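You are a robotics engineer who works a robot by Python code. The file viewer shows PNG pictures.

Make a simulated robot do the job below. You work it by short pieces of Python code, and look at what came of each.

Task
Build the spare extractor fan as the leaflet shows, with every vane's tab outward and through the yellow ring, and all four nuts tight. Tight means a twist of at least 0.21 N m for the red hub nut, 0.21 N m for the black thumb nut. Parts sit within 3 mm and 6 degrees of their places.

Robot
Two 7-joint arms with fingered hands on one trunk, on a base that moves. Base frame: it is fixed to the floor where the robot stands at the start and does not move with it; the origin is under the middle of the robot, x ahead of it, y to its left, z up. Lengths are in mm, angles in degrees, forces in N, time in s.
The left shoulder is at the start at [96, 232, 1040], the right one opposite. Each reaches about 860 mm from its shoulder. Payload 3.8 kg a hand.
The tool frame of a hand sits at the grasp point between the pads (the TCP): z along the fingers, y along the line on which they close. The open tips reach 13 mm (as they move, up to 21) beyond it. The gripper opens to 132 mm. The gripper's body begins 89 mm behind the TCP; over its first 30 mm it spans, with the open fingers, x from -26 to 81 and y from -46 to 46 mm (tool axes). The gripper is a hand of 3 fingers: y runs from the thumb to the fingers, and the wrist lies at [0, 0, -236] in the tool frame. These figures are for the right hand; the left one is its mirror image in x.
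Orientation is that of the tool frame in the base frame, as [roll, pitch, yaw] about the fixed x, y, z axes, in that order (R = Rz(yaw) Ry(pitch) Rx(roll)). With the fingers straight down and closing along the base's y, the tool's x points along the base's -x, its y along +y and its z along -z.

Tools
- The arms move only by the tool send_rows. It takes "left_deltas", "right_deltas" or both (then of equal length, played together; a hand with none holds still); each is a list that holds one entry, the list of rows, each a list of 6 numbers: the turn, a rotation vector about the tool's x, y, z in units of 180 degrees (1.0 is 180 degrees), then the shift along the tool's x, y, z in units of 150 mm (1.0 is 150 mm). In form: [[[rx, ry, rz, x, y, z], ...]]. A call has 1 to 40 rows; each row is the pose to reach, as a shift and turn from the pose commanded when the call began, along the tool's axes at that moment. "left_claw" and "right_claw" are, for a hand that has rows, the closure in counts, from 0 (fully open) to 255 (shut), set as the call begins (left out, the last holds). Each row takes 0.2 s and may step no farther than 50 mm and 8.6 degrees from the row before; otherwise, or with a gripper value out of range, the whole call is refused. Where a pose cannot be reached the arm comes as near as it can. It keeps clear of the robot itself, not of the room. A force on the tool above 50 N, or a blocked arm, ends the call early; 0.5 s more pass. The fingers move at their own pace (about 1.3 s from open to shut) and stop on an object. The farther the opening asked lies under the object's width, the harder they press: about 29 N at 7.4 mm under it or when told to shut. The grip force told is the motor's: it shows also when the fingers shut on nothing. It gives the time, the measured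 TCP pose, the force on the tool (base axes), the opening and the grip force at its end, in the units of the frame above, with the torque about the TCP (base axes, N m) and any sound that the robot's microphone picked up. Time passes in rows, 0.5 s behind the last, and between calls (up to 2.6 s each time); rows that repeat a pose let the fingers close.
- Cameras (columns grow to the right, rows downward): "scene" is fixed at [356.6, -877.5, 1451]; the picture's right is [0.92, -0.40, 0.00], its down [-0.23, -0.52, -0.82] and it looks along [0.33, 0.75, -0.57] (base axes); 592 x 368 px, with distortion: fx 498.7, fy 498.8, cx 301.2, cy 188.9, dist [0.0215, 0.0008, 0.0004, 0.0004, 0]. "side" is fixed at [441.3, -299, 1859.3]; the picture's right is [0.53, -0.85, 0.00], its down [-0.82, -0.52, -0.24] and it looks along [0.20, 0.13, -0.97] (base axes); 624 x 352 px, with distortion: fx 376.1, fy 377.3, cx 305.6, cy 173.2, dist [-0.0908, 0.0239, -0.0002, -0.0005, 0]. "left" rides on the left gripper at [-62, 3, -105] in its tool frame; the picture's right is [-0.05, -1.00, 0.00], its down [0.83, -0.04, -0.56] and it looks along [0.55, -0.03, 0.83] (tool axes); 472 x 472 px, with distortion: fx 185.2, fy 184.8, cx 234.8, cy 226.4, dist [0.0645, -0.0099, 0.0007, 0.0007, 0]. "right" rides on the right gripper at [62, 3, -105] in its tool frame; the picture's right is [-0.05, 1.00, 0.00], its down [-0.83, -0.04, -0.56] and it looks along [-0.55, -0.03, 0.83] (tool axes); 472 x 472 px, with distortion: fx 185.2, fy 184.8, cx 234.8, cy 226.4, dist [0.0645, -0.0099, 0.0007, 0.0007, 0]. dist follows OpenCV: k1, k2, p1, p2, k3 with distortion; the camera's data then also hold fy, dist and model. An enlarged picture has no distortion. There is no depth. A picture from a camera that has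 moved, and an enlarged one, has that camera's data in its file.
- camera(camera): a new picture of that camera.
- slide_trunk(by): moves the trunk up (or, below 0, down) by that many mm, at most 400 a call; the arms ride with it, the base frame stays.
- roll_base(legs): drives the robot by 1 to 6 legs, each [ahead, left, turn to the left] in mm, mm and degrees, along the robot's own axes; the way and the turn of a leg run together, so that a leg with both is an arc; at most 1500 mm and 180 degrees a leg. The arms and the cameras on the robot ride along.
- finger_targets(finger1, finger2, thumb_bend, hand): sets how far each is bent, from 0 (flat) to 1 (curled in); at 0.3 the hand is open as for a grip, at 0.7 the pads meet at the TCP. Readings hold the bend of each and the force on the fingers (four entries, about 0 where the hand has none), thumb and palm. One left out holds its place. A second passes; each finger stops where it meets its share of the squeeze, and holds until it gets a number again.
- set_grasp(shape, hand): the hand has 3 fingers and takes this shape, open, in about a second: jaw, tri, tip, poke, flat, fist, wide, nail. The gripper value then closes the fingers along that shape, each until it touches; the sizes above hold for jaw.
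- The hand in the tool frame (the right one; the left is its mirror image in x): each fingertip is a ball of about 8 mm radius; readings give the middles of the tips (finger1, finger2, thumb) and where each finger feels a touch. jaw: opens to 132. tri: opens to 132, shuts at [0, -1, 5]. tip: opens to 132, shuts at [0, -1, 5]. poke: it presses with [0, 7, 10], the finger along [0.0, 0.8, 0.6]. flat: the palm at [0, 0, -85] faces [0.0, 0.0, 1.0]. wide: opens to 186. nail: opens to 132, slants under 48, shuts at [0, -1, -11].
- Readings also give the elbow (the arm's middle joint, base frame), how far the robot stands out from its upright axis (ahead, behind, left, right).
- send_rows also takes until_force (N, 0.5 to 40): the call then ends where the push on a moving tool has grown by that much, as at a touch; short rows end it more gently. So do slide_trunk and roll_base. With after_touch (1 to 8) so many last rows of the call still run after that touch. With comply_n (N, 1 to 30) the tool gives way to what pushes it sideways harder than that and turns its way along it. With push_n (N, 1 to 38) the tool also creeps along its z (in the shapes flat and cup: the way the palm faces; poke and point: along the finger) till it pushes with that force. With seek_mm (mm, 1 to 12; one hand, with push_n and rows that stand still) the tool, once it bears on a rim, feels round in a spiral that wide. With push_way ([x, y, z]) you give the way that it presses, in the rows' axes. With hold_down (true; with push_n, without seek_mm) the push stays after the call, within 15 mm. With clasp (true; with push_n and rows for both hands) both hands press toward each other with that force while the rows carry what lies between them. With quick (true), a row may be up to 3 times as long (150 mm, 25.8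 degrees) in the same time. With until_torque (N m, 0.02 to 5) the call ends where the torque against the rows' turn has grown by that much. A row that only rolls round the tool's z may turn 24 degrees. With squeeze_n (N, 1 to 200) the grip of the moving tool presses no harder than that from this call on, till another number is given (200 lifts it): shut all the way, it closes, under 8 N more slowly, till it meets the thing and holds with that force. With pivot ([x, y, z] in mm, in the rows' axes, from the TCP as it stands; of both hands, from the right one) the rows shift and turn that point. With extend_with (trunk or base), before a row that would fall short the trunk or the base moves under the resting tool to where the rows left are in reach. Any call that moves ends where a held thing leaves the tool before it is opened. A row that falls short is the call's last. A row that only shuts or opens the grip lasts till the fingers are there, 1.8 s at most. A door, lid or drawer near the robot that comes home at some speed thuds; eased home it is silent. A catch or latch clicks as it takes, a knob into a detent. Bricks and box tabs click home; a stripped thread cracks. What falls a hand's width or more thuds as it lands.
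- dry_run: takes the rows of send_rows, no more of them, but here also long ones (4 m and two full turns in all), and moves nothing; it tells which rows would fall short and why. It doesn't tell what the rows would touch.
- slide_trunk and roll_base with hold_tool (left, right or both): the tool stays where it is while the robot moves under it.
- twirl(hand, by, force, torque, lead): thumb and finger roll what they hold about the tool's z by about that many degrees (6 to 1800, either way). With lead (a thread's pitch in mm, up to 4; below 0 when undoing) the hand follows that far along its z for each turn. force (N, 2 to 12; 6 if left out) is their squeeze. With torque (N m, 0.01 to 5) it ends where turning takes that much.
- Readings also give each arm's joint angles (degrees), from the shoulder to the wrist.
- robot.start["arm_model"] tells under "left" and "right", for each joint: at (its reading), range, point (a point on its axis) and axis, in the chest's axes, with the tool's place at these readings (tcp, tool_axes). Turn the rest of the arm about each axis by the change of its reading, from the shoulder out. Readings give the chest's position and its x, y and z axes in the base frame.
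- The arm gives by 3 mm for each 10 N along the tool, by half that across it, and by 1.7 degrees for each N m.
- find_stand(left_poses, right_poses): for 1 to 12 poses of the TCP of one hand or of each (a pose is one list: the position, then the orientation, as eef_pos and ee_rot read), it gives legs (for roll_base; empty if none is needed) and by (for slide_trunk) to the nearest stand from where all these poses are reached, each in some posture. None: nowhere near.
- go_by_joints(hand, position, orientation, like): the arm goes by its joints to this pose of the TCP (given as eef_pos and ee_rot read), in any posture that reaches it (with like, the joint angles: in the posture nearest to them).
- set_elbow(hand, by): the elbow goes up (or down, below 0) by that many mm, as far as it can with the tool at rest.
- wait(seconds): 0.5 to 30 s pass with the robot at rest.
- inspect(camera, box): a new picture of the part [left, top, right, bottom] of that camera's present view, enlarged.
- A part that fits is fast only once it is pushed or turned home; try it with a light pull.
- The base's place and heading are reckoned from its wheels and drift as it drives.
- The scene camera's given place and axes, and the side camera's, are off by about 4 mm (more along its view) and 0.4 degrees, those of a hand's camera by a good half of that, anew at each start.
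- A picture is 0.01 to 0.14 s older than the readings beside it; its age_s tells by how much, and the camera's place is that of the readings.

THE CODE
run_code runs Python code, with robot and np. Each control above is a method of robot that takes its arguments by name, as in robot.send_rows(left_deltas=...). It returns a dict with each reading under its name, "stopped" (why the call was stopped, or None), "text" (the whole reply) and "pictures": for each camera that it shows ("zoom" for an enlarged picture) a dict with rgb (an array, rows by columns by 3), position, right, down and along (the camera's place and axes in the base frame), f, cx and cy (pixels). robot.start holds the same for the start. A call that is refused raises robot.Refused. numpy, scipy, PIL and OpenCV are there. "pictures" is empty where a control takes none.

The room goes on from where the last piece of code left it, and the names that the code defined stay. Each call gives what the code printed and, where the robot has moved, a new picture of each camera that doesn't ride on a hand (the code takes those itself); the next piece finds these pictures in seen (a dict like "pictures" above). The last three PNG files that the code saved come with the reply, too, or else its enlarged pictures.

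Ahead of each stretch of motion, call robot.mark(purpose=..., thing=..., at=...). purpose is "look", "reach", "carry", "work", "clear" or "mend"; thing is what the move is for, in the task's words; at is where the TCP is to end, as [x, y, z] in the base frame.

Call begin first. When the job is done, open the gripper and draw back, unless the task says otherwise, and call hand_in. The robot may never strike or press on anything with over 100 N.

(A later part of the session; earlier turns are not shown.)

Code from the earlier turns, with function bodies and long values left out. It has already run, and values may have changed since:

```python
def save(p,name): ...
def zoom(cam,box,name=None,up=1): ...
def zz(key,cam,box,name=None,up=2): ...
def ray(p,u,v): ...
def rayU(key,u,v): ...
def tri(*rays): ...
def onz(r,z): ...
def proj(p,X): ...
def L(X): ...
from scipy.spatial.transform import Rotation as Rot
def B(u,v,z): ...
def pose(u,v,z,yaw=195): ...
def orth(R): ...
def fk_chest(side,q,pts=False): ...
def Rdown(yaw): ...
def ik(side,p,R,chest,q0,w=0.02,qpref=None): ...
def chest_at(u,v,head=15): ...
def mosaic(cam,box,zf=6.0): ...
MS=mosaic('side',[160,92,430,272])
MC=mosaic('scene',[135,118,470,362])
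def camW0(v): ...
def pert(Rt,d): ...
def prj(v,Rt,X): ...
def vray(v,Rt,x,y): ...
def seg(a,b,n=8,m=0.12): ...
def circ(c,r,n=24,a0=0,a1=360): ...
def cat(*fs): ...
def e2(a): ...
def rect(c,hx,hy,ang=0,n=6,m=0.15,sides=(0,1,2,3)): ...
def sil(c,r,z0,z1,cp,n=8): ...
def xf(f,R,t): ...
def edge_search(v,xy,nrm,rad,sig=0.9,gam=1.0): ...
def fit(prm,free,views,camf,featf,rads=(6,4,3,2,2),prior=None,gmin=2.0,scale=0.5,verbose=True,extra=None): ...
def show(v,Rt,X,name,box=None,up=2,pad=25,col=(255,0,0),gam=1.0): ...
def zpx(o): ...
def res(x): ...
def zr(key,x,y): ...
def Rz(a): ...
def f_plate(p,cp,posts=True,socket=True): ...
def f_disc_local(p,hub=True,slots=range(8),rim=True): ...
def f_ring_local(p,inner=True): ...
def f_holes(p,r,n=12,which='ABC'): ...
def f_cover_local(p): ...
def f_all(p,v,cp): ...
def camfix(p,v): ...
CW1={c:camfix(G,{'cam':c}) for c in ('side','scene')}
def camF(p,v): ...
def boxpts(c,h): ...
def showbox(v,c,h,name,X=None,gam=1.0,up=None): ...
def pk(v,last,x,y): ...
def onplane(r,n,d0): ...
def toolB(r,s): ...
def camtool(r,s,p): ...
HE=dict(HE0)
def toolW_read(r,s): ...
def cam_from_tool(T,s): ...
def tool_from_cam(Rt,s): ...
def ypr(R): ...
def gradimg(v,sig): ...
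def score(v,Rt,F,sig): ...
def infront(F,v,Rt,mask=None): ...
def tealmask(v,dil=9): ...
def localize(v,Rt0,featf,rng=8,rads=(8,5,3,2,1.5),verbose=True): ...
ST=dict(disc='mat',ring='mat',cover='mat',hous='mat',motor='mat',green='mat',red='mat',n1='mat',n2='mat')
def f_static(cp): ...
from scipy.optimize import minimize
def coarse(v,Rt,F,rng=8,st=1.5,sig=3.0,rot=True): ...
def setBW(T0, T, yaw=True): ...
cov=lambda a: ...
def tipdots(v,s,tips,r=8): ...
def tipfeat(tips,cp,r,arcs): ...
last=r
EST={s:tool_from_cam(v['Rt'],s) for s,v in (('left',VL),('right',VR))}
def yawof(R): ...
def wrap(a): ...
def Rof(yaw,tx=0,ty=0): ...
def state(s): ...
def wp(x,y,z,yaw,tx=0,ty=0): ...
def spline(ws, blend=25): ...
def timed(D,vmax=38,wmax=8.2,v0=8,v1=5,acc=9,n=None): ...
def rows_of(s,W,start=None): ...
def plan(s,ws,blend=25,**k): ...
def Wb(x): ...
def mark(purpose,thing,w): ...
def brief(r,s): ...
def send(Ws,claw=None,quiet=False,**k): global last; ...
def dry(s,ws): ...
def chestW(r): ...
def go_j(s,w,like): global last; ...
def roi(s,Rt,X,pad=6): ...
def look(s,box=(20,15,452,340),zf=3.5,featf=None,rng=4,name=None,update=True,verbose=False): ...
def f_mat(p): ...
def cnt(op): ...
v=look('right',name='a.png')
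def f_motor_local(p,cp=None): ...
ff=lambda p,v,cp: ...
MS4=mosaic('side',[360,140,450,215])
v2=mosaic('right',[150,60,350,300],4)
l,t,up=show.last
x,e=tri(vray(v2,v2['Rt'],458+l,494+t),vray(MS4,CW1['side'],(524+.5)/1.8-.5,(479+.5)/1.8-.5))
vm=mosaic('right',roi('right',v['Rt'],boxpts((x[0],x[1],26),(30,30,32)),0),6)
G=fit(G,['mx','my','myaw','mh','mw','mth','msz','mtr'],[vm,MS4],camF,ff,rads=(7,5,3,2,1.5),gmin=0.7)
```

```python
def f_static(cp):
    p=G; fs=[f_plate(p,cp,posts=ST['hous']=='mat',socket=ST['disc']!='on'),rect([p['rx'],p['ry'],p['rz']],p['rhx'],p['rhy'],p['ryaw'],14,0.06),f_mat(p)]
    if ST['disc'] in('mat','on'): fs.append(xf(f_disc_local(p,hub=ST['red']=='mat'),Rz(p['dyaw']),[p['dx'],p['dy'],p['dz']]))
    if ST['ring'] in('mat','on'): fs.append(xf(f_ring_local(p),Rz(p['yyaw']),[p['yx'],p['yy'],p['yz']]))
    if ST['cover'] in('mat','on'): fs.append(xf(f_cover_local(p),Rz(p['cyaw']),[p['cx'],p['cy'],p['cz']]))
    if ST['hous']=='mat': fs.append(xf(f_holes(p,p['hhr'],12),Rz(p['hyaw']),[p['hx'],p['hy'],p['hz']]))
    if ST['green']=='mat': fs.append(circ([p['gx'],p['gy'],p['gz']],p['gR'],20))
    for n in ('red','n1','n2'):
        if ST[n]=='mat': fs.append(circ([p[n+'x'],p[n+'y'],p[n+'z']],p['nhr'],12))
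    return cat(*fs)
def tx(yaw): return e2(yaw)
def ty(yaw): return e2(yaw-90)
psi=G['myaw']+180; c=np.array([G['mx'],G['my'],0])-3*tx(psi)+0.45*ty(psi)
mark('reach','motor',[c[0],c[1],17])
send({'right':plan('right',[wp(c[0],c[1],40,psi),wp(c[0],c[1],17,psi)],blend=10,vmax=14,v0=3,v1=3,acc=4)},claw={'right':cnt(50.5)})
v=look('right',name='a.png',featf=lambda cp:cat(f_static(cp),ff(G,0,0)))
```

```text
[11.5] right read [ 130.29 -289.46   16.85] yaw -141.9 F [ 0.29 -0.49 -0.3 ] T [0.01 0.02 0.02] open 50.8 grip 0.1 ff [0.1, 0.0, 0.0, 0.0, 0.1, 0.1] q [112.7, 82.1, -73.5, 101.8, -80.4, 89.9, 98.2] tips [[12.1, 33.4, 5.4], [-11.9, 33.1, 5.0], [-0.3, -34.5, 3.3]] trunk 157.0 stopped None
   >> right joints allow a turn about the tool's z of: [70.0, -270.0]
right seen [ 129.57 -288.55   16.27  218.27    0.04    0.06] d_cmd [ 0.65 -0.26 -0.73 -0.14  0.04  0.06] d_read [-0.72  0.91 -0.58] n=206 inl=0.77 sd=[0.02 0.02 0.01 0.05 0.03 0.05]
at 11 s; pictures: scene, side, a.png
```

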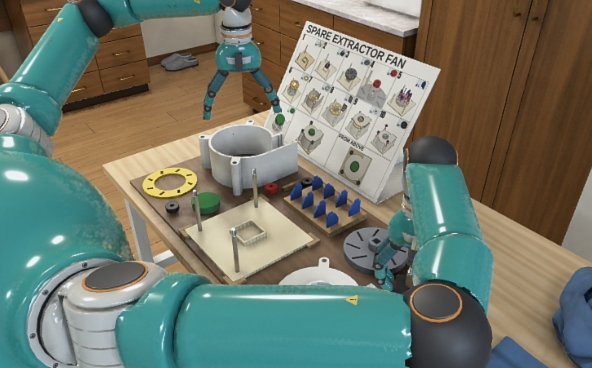

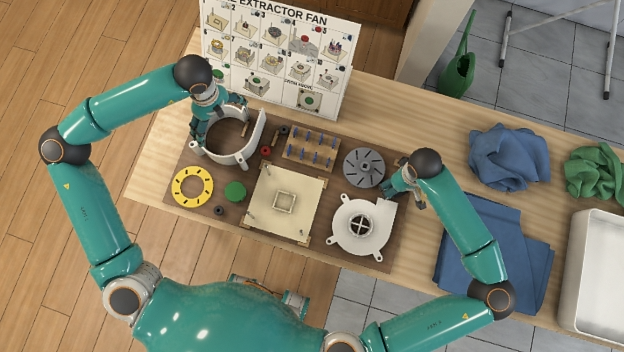

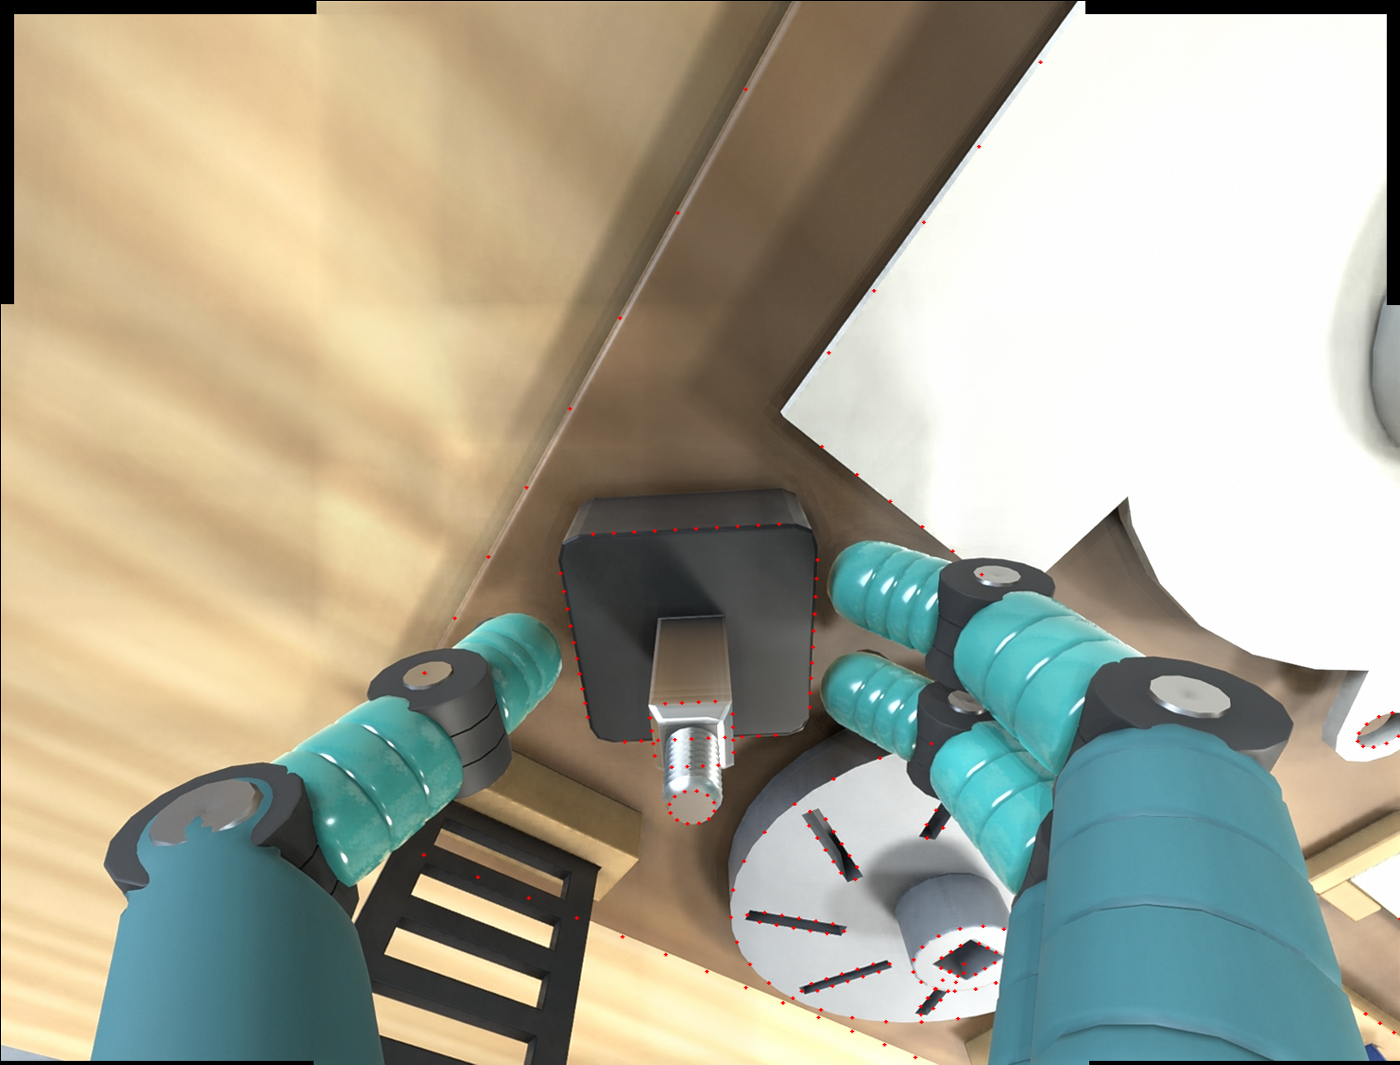

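```python
w=state('right'); w[2]+=1.0
send({'right':np.array([w]*3)},claw={'right':255},squeeze_n=20)
ST['motor']='hand'
v=look('right',featf=f_static)
def obj6(p,pre): return Rot.from_rotvec(np.radians([p[pre+'tx'],p[pre+'ty'],0])).as_matrix()@Rz(p[pre+'yaw']),np.array([p[pre+'x'],p[pre+'y'],p[pre+'z']])
def fitobj(views,local,pose,sig=(2,2,2,3,2,2),rads=(7,5,3,2,1.5),gmin=1.0,name=None,verbose=True,gam=1.0):
    ks=['ox','oy','oz','oyaw','otx','oty']; p0=dict(zip(ks,[float(a) for a in pose]))
    def F(p,v,cp):
        R,t=obj6(p,'o'); f=local(R.T@(cp-t),v); return xf(f,R,t)
    p=fit(p0,ks,views,camF,F,rads=rads,gmin=gmin,prior={k:(p0[k],s*2) for k,s in zip(ks,sig)},verbose=verbose)
    if name:
        for v,n in zip(views,name):
            if n: Rt=camF(p,v); show(v,Rt,F(p,v,Rt[1])[0],n,up=None,gam=gam)
    return np.array([p[k] for k in ks])
def objT(o): return Rot.from_rotvec(np.radians([o[4],o[5],0])).as_matrix()@Rz(o[3]),np.array(o[:3],float)
def inhand(s,o): R,t=EST[s]; Ro,to=objT(o); return R.T@Ro,R.T@(to-t)
def objnow(s,H,T=None):
    R,t=T or EST[s]; Ro=R@H[0]; y=yawof(Ro); rv=np.degrees(Rot.from_matrix(Ro@Rz(y).T).as_rotvec()); return np.r_[R@H[1]+t,y+rv[2],rv[:2]]
def toolfor(s,H,o,near):
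    Ro,to=objT(o); R=Ro@H[0].T; t=to-R@H[1]; y=near+wrap(yawof(R)-near); rv=np.degrees(Rot.from_matrix(R@Rdown(y).T).as_rotvec()); return np.r_[t,y+rv[2],rv[:2]]
def closeup(s,c,h,Rt,zf=6):
    v=mosaic(s,roi(s,Rt,boxpts(c,h),0),zf); v['Rt']=Rt; return v
def motor_l(cp,v=None):
    fs=[rect([0,0,21.8],22,22,0,10,0.15),circ([0,0,63.7],2.95,12),rect([0,0,48.9],6,6,0,4,0.2)]
    for k in range(4):
        if e2(90*k)@cp>30: fs.append(rect([0,0,0.6],22,22,0,8,0.2,(k,)))
    return cat(*fs)
vm=closeup('right',(G['mx'],G['my'],26),(28,28,34),v['Rt'])
o=fitobj([vm],motor_l,[G['mx'],G['my'],-5.5,G['myaw'],0,0],name=['a.png'])
Hm=inhand('right',o); print(Hm[1])
```

```text
[12.6] right read [ 130.38 -289.49   17.25] yaw -141.9 F [-0.02  0.32 -0.3 ] T [ 0.03 -0.02  0.01] open 39.3 grip 19.7 ff [8.4, 8.4, 0.0, 0.1, 16.8, 0.0] q [112.8, 82.1, -73.4, 101.8, -80.4, 89.9, 98.2] tips [[12.4, 27.5, 5.6], [-11.4, 26.6, 4.4], [0.2, -28.4, 3.4]] trunk 157.0 stopped None
   >> right joints allow a turn about the tool's z of: [70.0, -270.0]
right seen [ 129.58 -288.63   16.69  218.23    0.08    0.01] d_cmd [ 0.01 -0.09 -0.58 -0.04  0.04 -0.05] d_read [-0.8   0.85 -0.56] n=130 inl=0.77 sd=[0.03 0.03 0.02 0.07 0.07 0.11]
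[('right', 51, 76, 0.18)]
ox=126.98(0.03) oy=-290.65(0.03) oz=-4.57(0.06) oyaw=38.07(0.07) otx=0.26(0.05) oty=-1.11(0.05)
[ 3.31  0.   21.26]
at 13 s; pictures: scene, side, a.png
```

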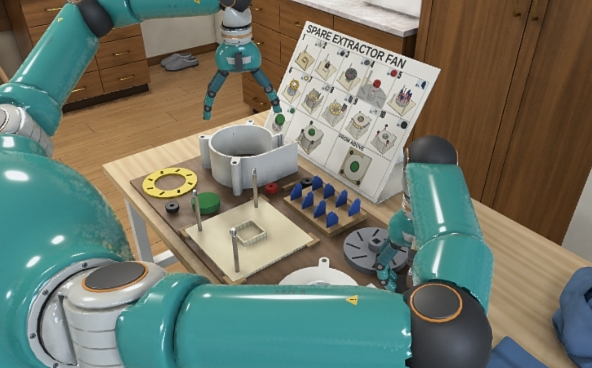

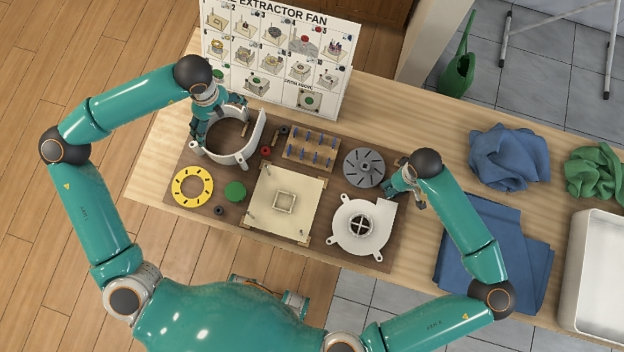

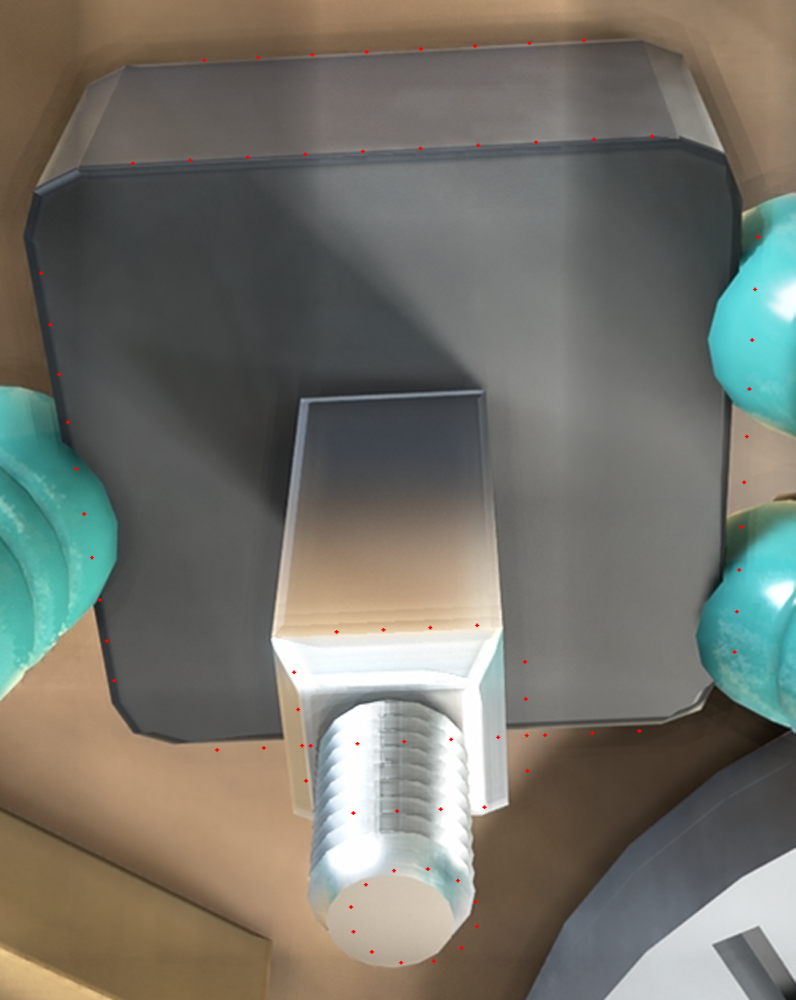

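```python
def fitobj(views,local,pose,sig=(2,2,2,3,2,2),rng=2.0,rads=(4,3,2,1.5),gmin=1.0,name=None,verbose=True,gam=1.0,mask=True):
    ks=['ox','oy','oz','oyaw','otx','oty']; x0=np.array(pose,float); sig=np.array(sig,float)
    def feats(x):
        R,t=objT(x); out={}
        for v in views:
            Rt=camF(None,v); f=local(R.T@(Rt[1]-t),v); X=f[0]@R.T+t; xy=prj(v,Rt,X); H,W=v['img'].shape[:2]
            ok=(xy[:,0]>0)&(xy[:,0]<W-1)&(xy[:,1]>0)&(xy[:,1]<H-1)
            if mask:
                if 'teal' not in v: v['teal']=tealmask(v,7)
                ok&=~v['teal'][xy[:,1].clip(0,H-1).astype(int),xy[:,0].clip(0,W-1).astype(int)]
            out[id(v)]=(f[0][ok],f[1][ok])
        return out
    FS=feats(x0)
    def sc(x,sg):
        R,t=objT(x); return sum(score(v,camF(None,v),xf(FS[id(v)],R,t),sg) for v in views if len(FS[id(v)][0]))
    x=x0.copy()
    if rng:
        g=np.arange(-rng,rng+.01,0.4); gz=[0] if sig[2]<0.4 else np.arange(-1,1.01,0.5)*min(sig[2],rng)
        c=sorted(((sc(x0+[a,b,z,0,0,0],2.5),a,b,z) for a in g for b in g for z in gz),reverse=True)[:4]; out=[]
        for _,a,b,z in c:
            x=x0+[a,b,z,0,0,0]
            for sg in (2.5,1.2):
                x=minimize(lambda x:-sc(x,sg)+0.15*np.sum(((x-x0)/sig)**2),x,method='Nelder-Mead',options=dict(initial_simplex=np.vstack([x,x+np.diag(np.minimum(sig,[.4,.4,.4,.8,.8,.8]))]),maxfev=400,xatol=.02,fatol=.01)).x
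            out.append((sc(x,1.2)-0.15*np.sum(((x-x0)/sig)**2),tuple(x)))
        x=np.array(max(out)[1]); FS=feats(x)
    F=lambda p,v,cp: xf(FS[id(v)],*obj6(p,'o'))
    p=fit(dict(zip(ks,[float(a) for a in x])),ks,[v for v in views if len(FS[id(v)][0])>2],camF,F,rads=rads,gmin=gmin,prior={k:(m,s*2) for k,m,s in zip(ks,x0,sig)},verbose=verbose)
    if name:
        for v,n in zip(views,name):
            if n and len(FS[id(v)][0]): Rt=camF(p,v); show(v,Rt,F(p,v,Rt[1])[0],n,up=None,gam=gam,pad=40)
    return np.array([p[k] for k in ks])
o=fitobj([vm],motor_l,[G['mx'],G['my'],-5.5,G['myaw'],0,0],name=['a.png'])
Hm=inhand('right',o); print(Hm[1])
```

```text
[('right', 60, 64, 0.21)]
ox=127.06(0.03) oy=-291.25(0.03) oz=-5.09(0.05) oyaw=38.22(0.06) otx=0.14(0.04) oty=-0.00(0.04)
[ 3.61 -0.52 21.77]
at 13 s; pictures: a.png
```

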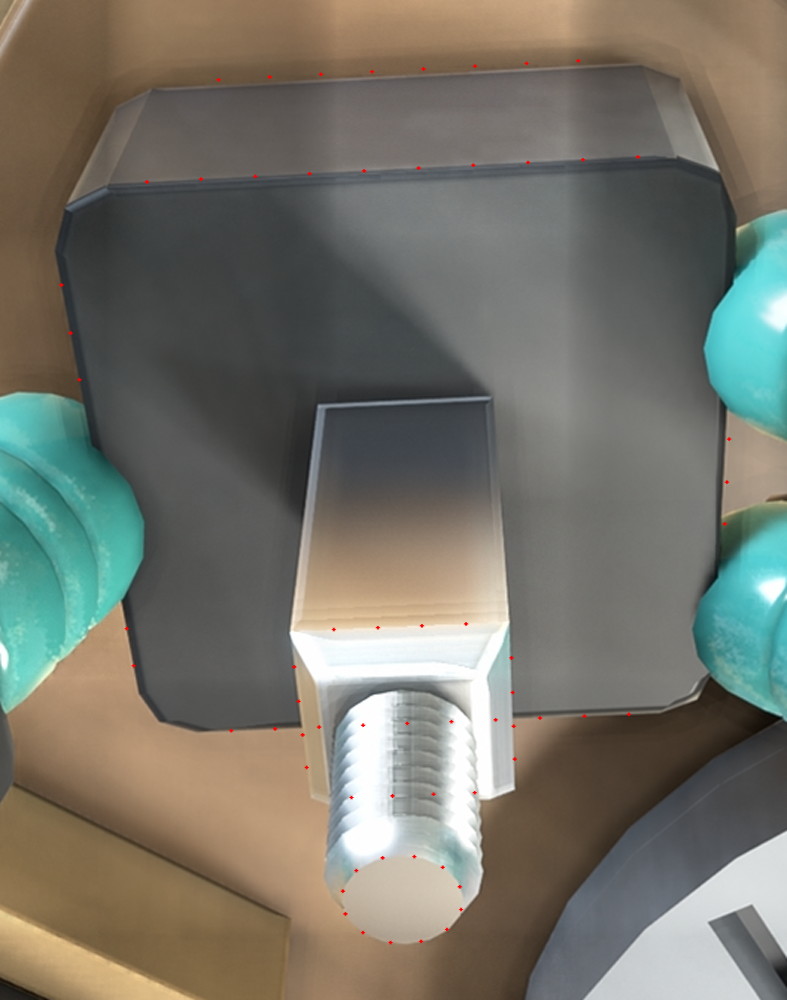

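```python
w0=state('right'); wt=toolfor('right',Hm,[0,0.1,15,90,0,0],270); print(wt)
mark('carry','motor',wt-[0,0,15,0,0,0])
send({'right':plan('right',[wp(w0[0],w0[1],78,w0[3]),np.r_[wt[:2],78,wt[3:]],wt],blend=35,vmax=36,v0=5,v1=3)})
v=look('right',name='a.png')
o=objnow('right',Hm); vm=closeup('right',(o[0],o[1],o[2]+25),(32,32,40),v['Rt'])
o=fitobj([vm],motor_l,o,name=['b.png']); Hm=inhand('right',o); print(o,Hm[1])
```

```text
[ -0.54   3.73  36.77 270.01  -0.05  -0.05]
[16.0] right read [-1.68  4.68 35.55] yaw -89.9 F [ 0.44  0.5  -1.8 ] T [ 0.01 -0.   -0.03] open 39.2 grip 19.9 ff [9.0, 8.9, 0.0, 0.0, 17.8, 0.0] q [126.6, 43.4, -72.2, 112.9, -78.3, 92.2, 98.5] tips [[12.4, 27.5, 5.6], [-11.4, 26.6, 4.4], [0.2, -28.4, 3.4]] trunk 157.0 stopped None
   >> right joints allow a turn about the tool's z of: [90.0, -270.0]
right seen [ -2.45   4.22  36.41 270.04  -0.52  -0.18] d_cmd [-1.91  0.49 -0.36  0.03 -0.47 -0.14] d_read [-0.77 -0.46  0.86] n=209 inl=0.69 sd=[0.01 0.01 0.01 0.05 0.04 0.03]
[('right', 58, 64, 0.19)]
ox=-1.60(0.03) oy=1.16(0.02) oz=13.91(0.04) oyaw=89.99(0.06) otx=-0.47(0.04) oty=-0.31(0.04)
[-1.6   1.16 13.91 89.99 -0.47 -0.31] [ 2.86 -0.77 22.52]
at 16 s; pictures: scene, side, a.png, b.png
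```

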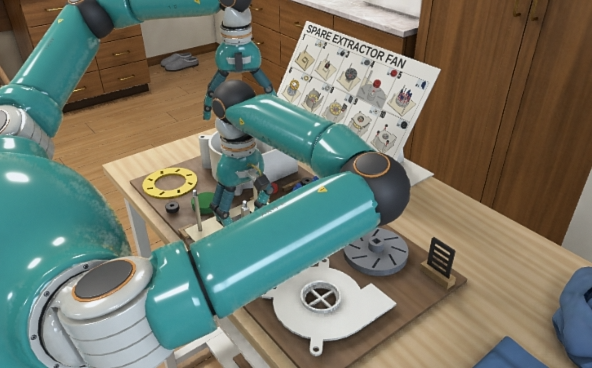

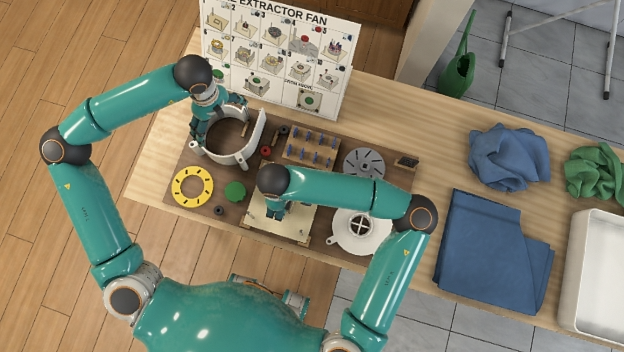

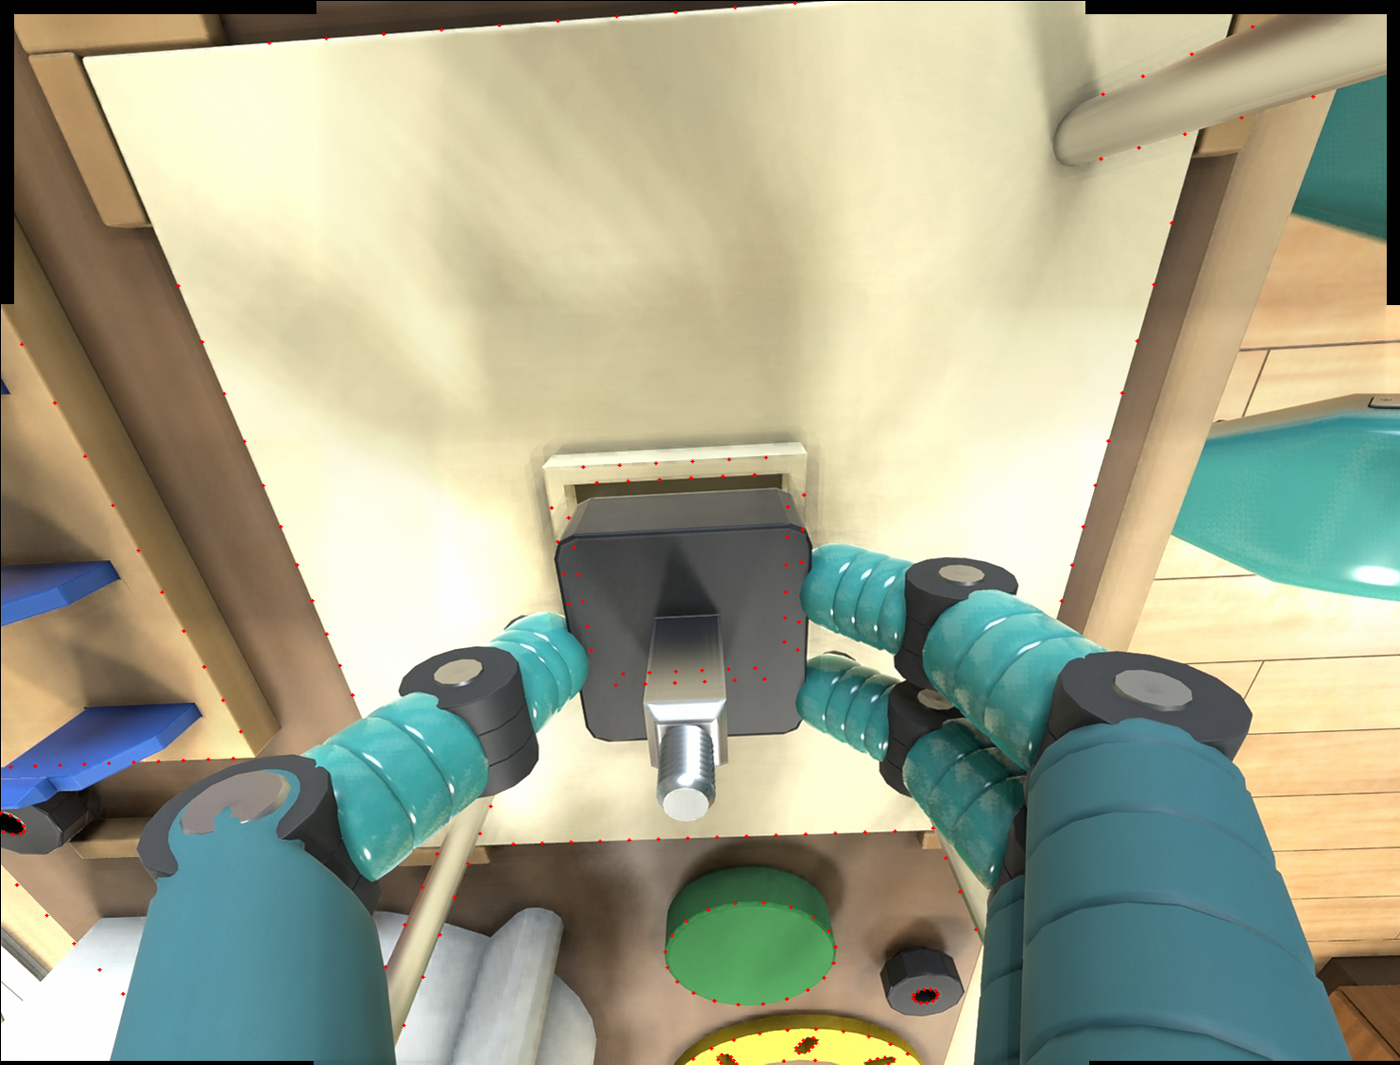

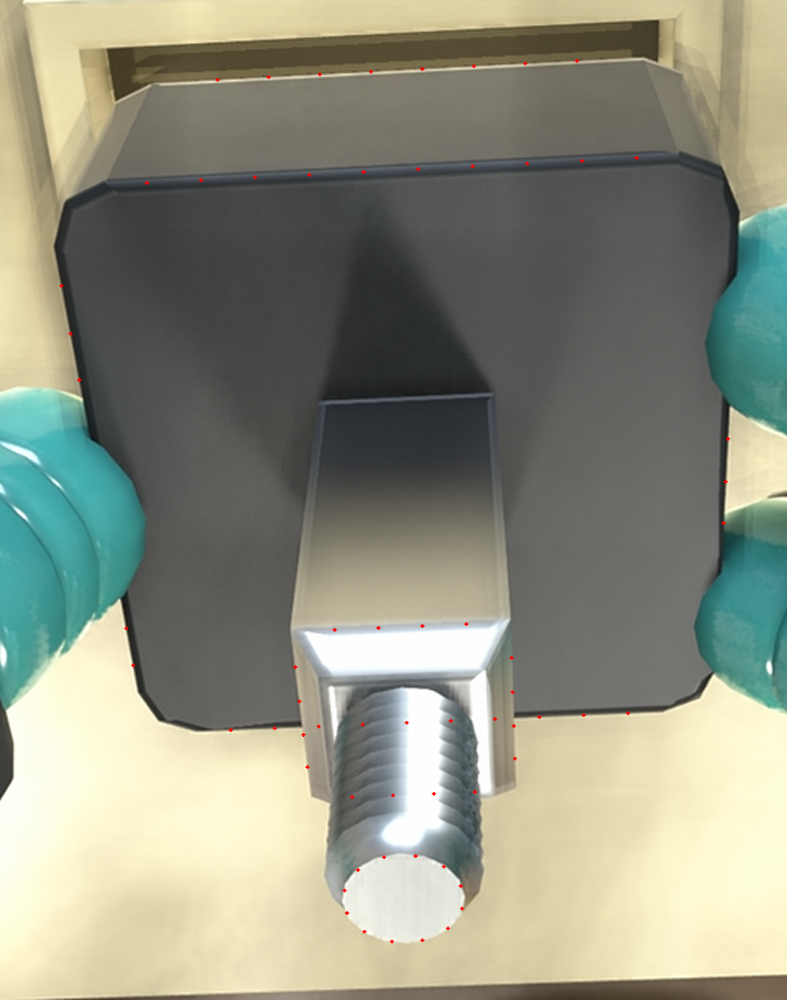

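```python
vl=look('left',box=(100,120,380,380),zf=5,name='a.png')
o2=fitobj([vm,vl],motor_l,o,name=[None,'b.png'],gam=0.7); print(o2)
```

```text
left seen [125.52 199.37 150.08 239.88   0.03  -0.09] d_cmd [ 0.52 -0.63  0.08 -0.12  0.03 -0.09] d_read [-1.58  1.01  1.04] n=535 inl=0.66 sd=[0.01 0.01 0.01 0.07 0.05 0.05]
[('right', 59, 64, 0.25), ('left', 63, 73, 0.54)]
ox=-1.63(0.03) oy=1.14(0.02) oz=14.07(0.03) oyaw=90.04(0.07) otx=-0.33(0.03) oty=-0.29(0.03)
[-1.63  1.14 14.07 90.04 -0.33 -0.29]
at 16 s; pictures: a.png, b.png
```

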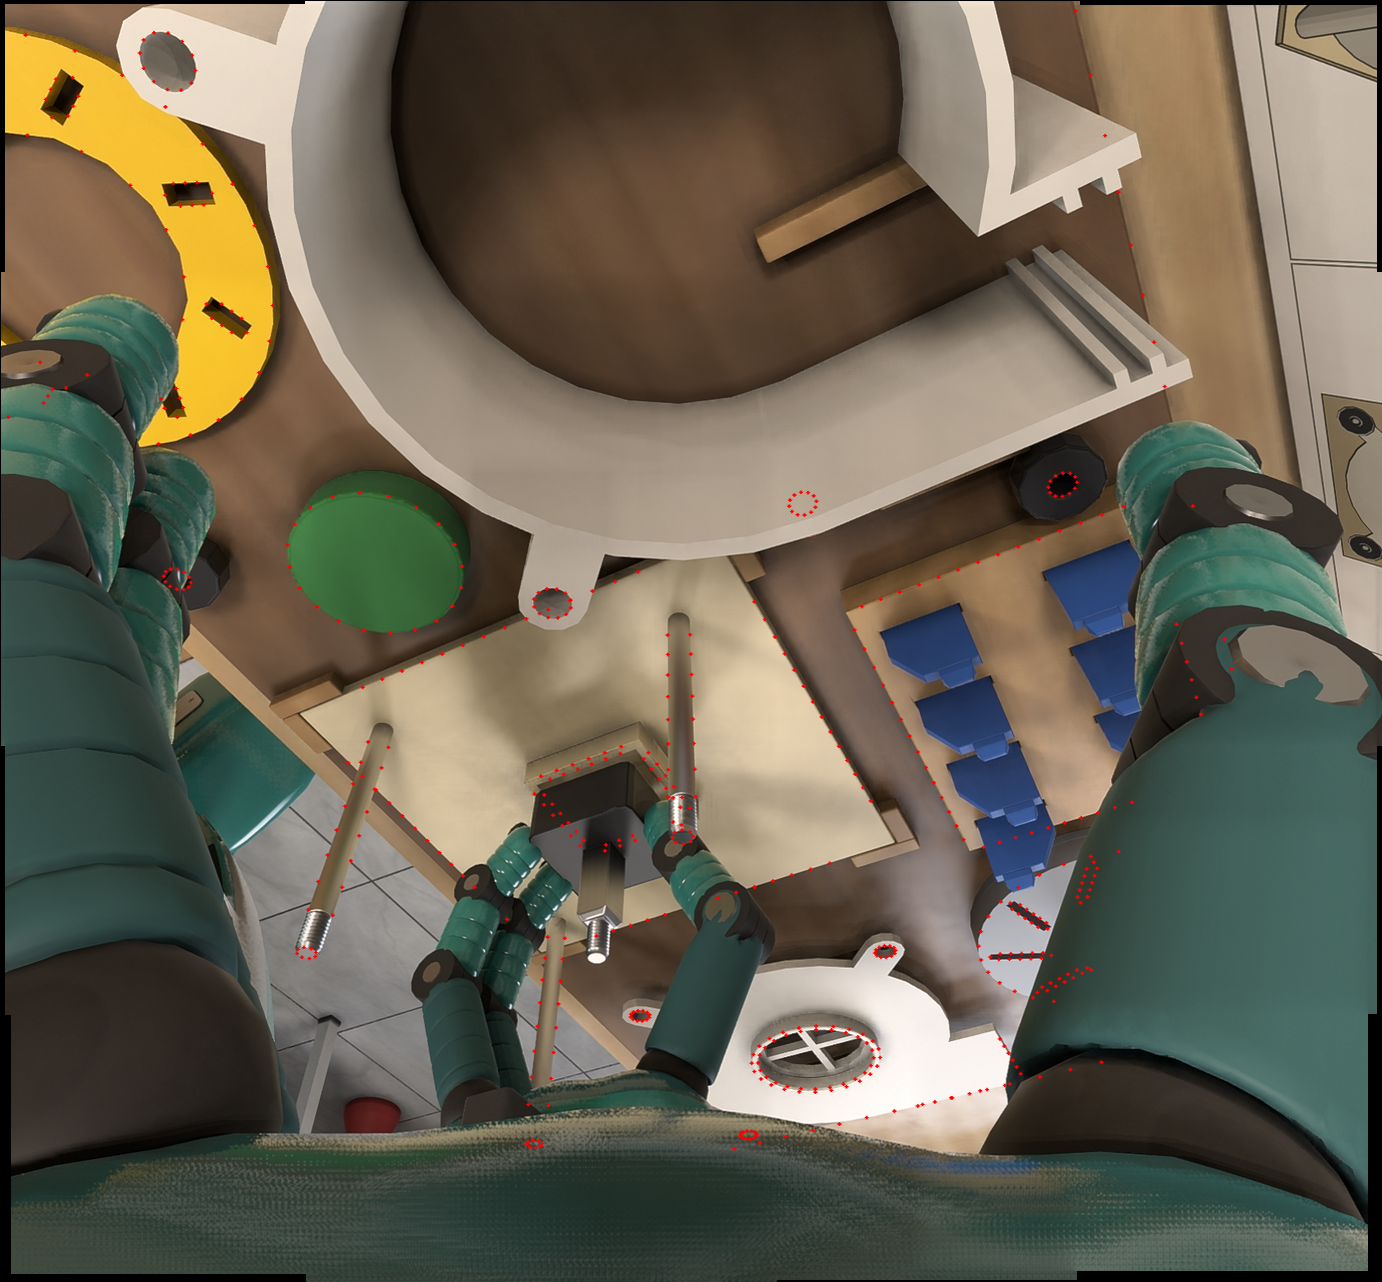

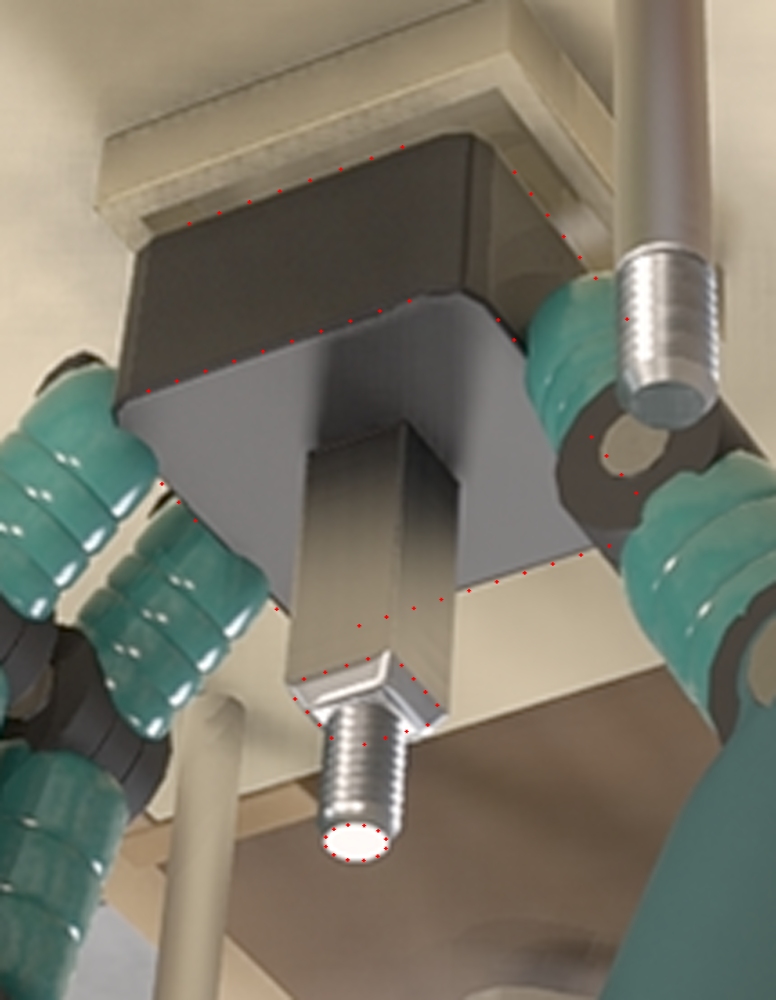

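```python
Hm=inhand('right',o2)
def lower(s,H,o,z_from,z_to,force=5,step=3.0,pre=2,**k):
    y=state(s)[3]; a=toolfor(s,H,[o[0],o[1],z_from,*o[3:]],y); b=toolfor(s,H,[o[0],o[1],z_to,*o[3:]],y)
    n=int(np.ceil((z_from-z_to)/step)); W=np.vstack([np.linspace(state(s),a,pre+1)[1:],np.linspace(a,b,n+1)[1:]])
    return send({s:W},until_force=force,**k)
lower('right',Hm,[0,0.1,0,90,0,0],12.5,-1.5,force=5,step=2.5)
v=look('right'); o=objnow('right',Hm); print(o)
vm=closeup('right',(o[0],o[1],o[2]+25),(32,32,40),v['Rt']); o=fitobj([vm],motor_l,o,name=['b.png'])
```

```text
[18.4] right read [ 1.11  2.3  23.65] yaw -89.9 F [-0.69 -0.65  0.3 ] T [-0.03 -0.02 -0.01] open 39.2 grip 20.1 ff [9.2, 9.2, 0.0, 0.0, 18.5, 0.0] q [124.9, 43.6, -72.9, 113.2, -79.8, 91.1, 98.0] tips [[12.4, 27.5, 5.6], [-11.4, 26.6, 4.4], [0.2, -28.4, 3.4]] trunk 157.0 stopped stopped in row 8 (right hand): the force on the tool changed by as much as was asked; the commanded pose now lies on the row's line, as far along as the tool got
   >> right joints allow a turn about the tool's z of: [70.0, -270.0] | stopped in row 8 (right hand): the force on the tool changed by as much as was asked; the commanded pose now lies on the row's line, as far along as the tool got
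right seen [ -0.35   2.75  22.84 270.    -0.19   0.14] d_cmd [-1.46  0.45 -0.81 -0.13 -0.09  0.04] d_read [-1.46  0.45 -0.81] n=154 inl=0.67 sd=[0.02 0.02 0.01 0.07 0.04 0.04]
[ 0.34 -0.2   0.48 90.   -0.01  0.03]
[('right', 53, 64, 0.32)]
ox=0.38(0.03) oy=-0.22(0.03) oz=0.50(0.05) oyaw=89.98(0.07) otx=-0.23(0.05) oty=-0.01(0.04)
at 18 s; pictures: scene, side, b.png
```

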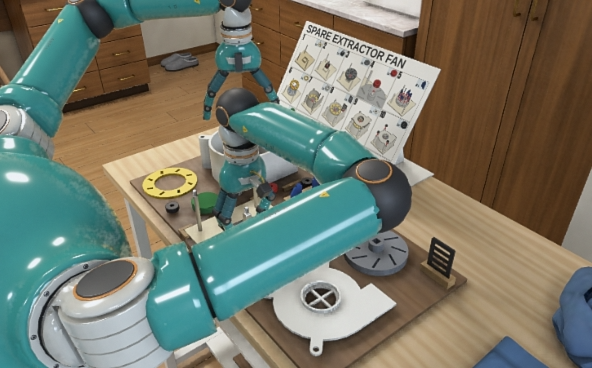

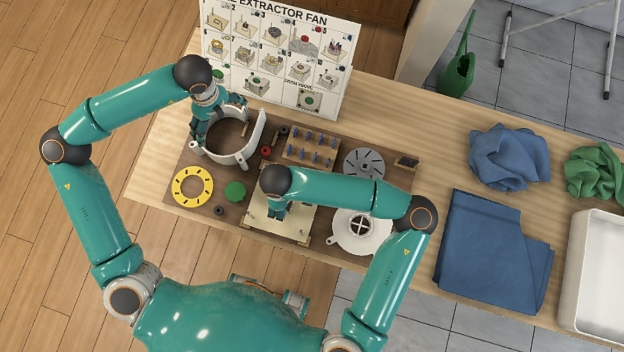

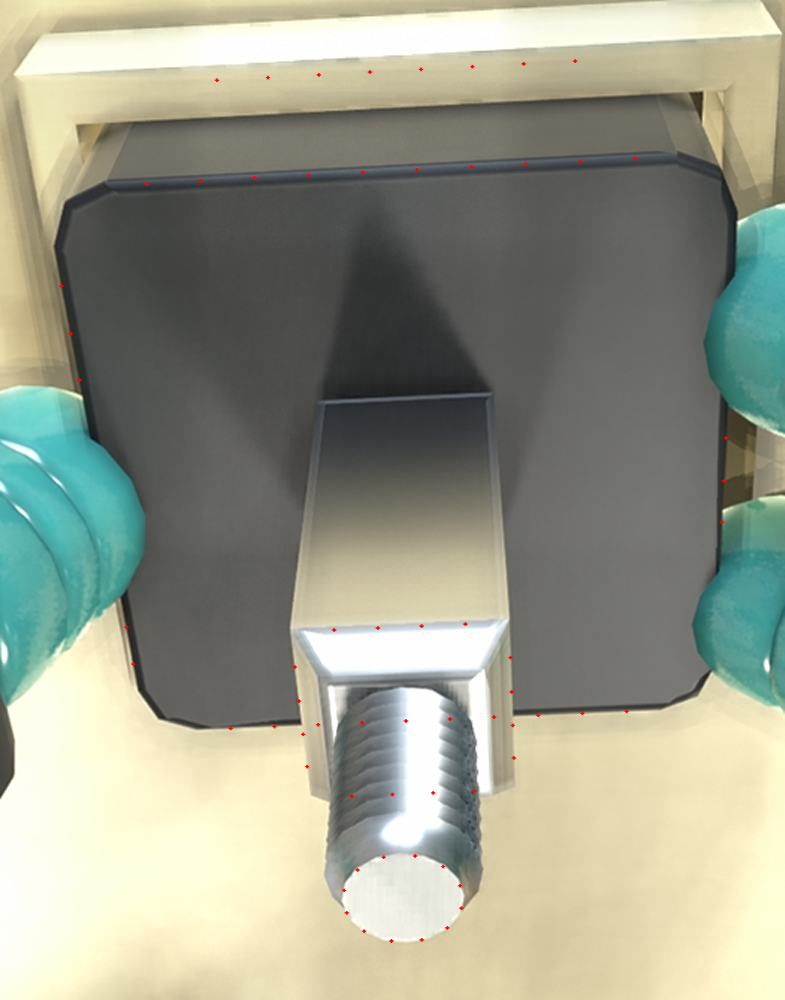

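```python
ST['motor']='on'; G.update(mx=o[0],my=o[1],mz=0.2,myaw=o[3])
w0=state('right'); c=np.array([G['dx'],G['dy'],0])-1.8*ty(270)
mark('reach','grey disc',[c[0],c[1],23])
W=np.vstack([[w0]*2,plan('right',[np.r_[w0[:2],92,w0[3:]],wp(c[0],c[1],92,270),wp(c[0],c[1],42,270)],blend=[18,35],vmax=36,v0=6,v1=4)])
send({'right':W},claw={'right':cnt(52)})
v=look('right',name='a.png')
def disc_l(cp=None,v=None): return f_disc_local(G)
od=fitobj([v],disc_l,[G['dx'],G['dy'],G['dz'],G['dyaw'],0,0]); print(od)
```

```text
[22.8] right read [ 160.98 -184.93   40.35] yaw -90.0 F [0.29 0.34 0.6 ] T [ 0.02 -0.01 -0.01] open 51.7 grip 0.1 ff [0.1, 0.0, 0.0, 0.1, 0.0, 0.0] q [117.1, 64.8, -69.7, 92.7, -82.3, 96.0, 55.5] tips [[12.6, 32.8, 4.4], [-11.9, 33.3, 4.8], [-0.6, -34.9, 3.8]] trunk 157.0 stopped None
   >> right joints allow a turn about the tool's z of: [120.0, -220.0]
right seen [ 160.65 -184.51   40.72  270.09    0.11   -0.27] d_cmd [ 0.99  0.1  -1.28  0.09  0.11 -0.27] d_read [-0.33  0.42  0.37] n=232 inl=0.78 sd=[0.02 0.01 0.01 0.05 0.05 0.04]
[('right', 129, 134, 0.08)]
ox=157.86(0.01) oy=-184.63(0.02) oz=8.21(0.04) oyaw=0.41(0.03) otx=0.06(0.05) oty=-0.04(0.06)
[ 157.86 -184.63    8.21    0.41    0.06   -0.04]
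at 23 s; pictures: scene, side, a.png
```

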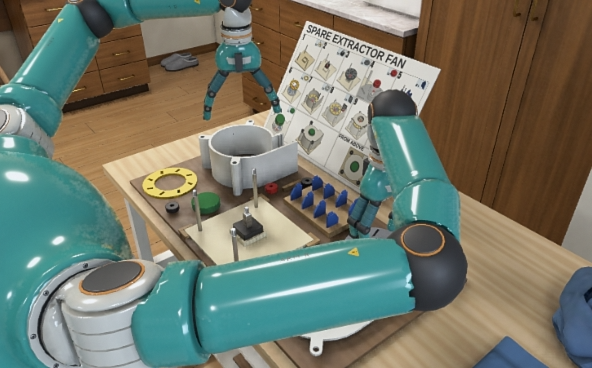

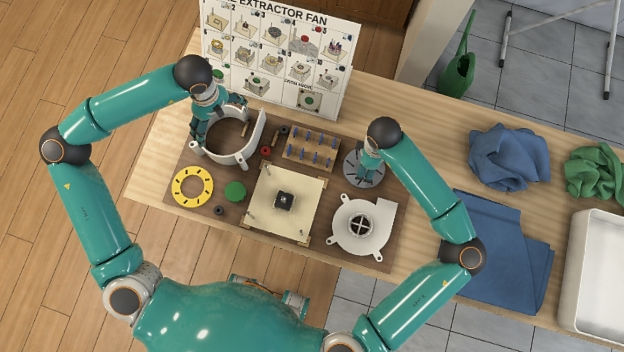

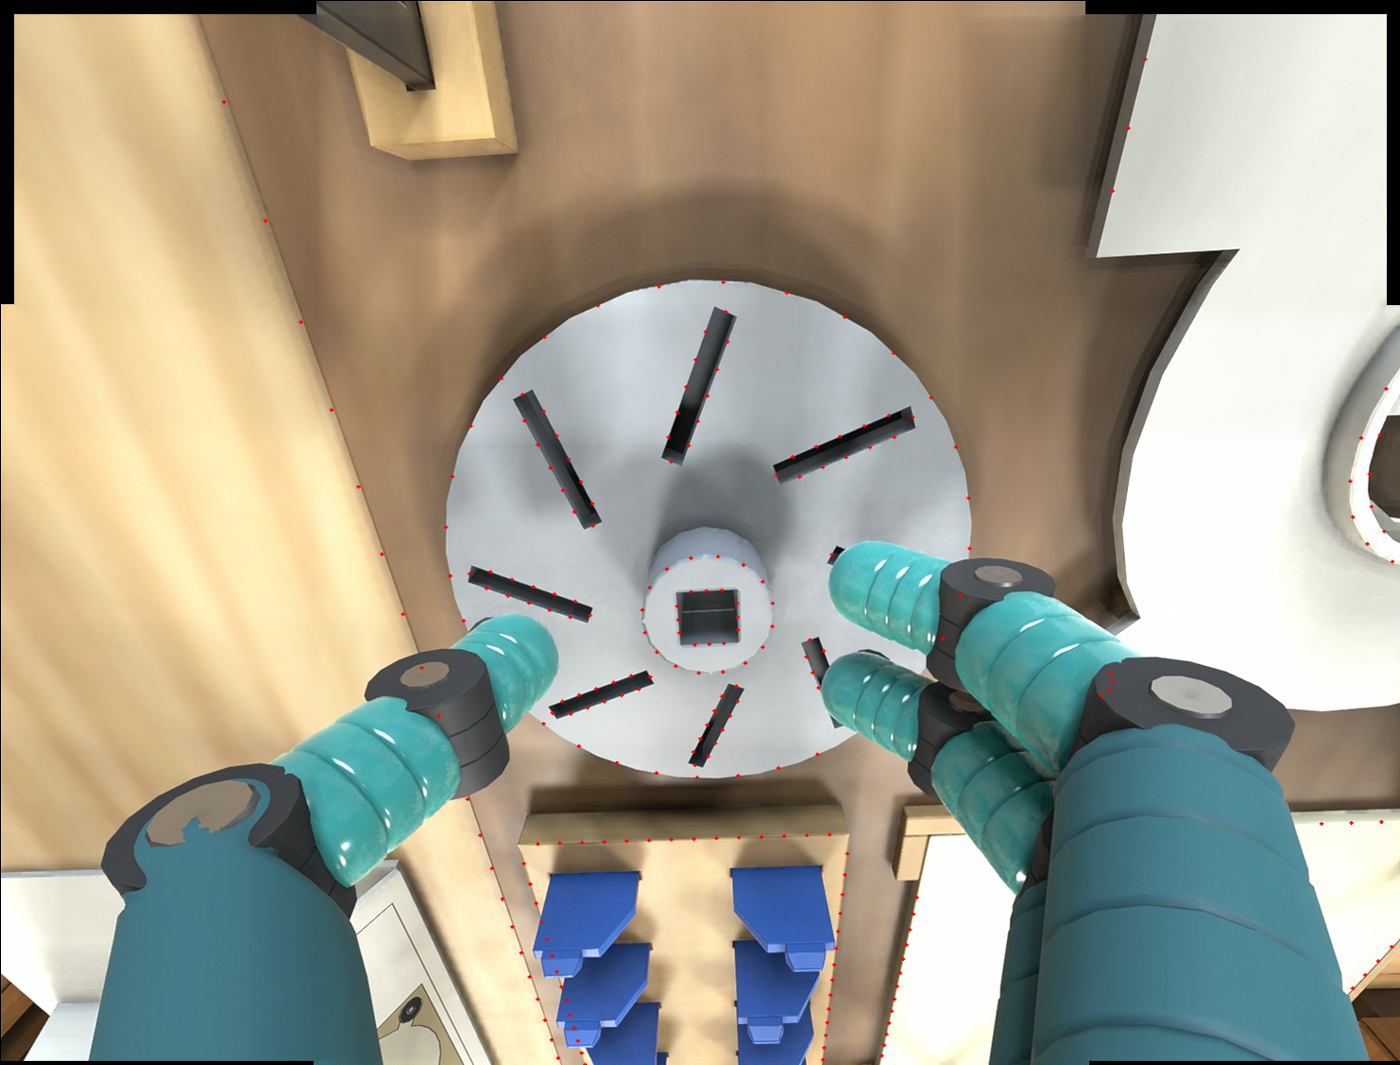

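```python
send({'right':plan('right',[wp(c[0],c[1],23.2,270)],vmax=10,v0=3,v1=2.5,acc=3)},claw={'right':cnt(34)})
send({'right':np.array([state('right')])},claw={'right':255},squeeze_n=22)
ST['disc']='hand'
v=look('right')
vd=closeup('right',(G['dx'],G['dy'],12),(55,55,8),v['Rt'],5)
od=fitobj([vd],disc_l,od,name=['a.png']); Hd=inhand('right',od); print(Hd[1])
```

```text
[24.1] right read [ 159.53 -184.14   24.05] yaw -90.0 F [0.61 0.36 0.  ] T [ 0.    0.01 -0.01] open 32.0 grip 0.2 ff [0.0, 0.0, 0.0, 0.0, 0.0, 0.0] q [115.4, 64.7, -70.2, 93.5, -83.1, 94.6, 55.9] tips [[12.3, 25.5, 6.1], [-12.2, 25.0, 6.3], [0.5, -24.9, 3.9]] trunk 157.0 stopped None
   >> right joints allow a turn about the tool's z of: [110.0, -220.0]
[25.4] right read [ 159.63 -184.16   23.65] yaw -90.0 F [ 0.58 -0.15 -0.4 ] T [ 0.02  0.04 -0.01] open 17.7 grip 22.1 ff [10.3, 11.0, 0.0, 0.1, 21.0, 0.1] q [115.4, 64.7, -70.2, 93.5, -83.1, 94.5, 55.9] tips [[12.4, 16.2, 5.1], [-12.1, 16.6, 5.0], [0.1, -17.5, 3.1]] trunk 157.0 stopped None
   >> right joints allow a turn about the tool's z of: [110.0, -220.0]
right seen [ 158.98 -185.15   23.67  270.1     0.06    0.3 ] d_cmd [-0.69 -0.54  0.47  0.1   0.06  0.3 ] d_read [-0.65 -0.99  0.02] n=76 inl=0.68 sd=[0.02 0.02 0.01 0.08 0.11 0.05]
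[('right', 111, 120, 0.14)]
ox=157.92(0.01) oy=-185.37(0.01) oz=8.69(0.03) oyaw=0.98(0.02) otx=0.03(0.03) oty=0.15(0.04)
[ 0.24  0.98 14.98]
at 25 s; pictures: scene, side, a.png
```

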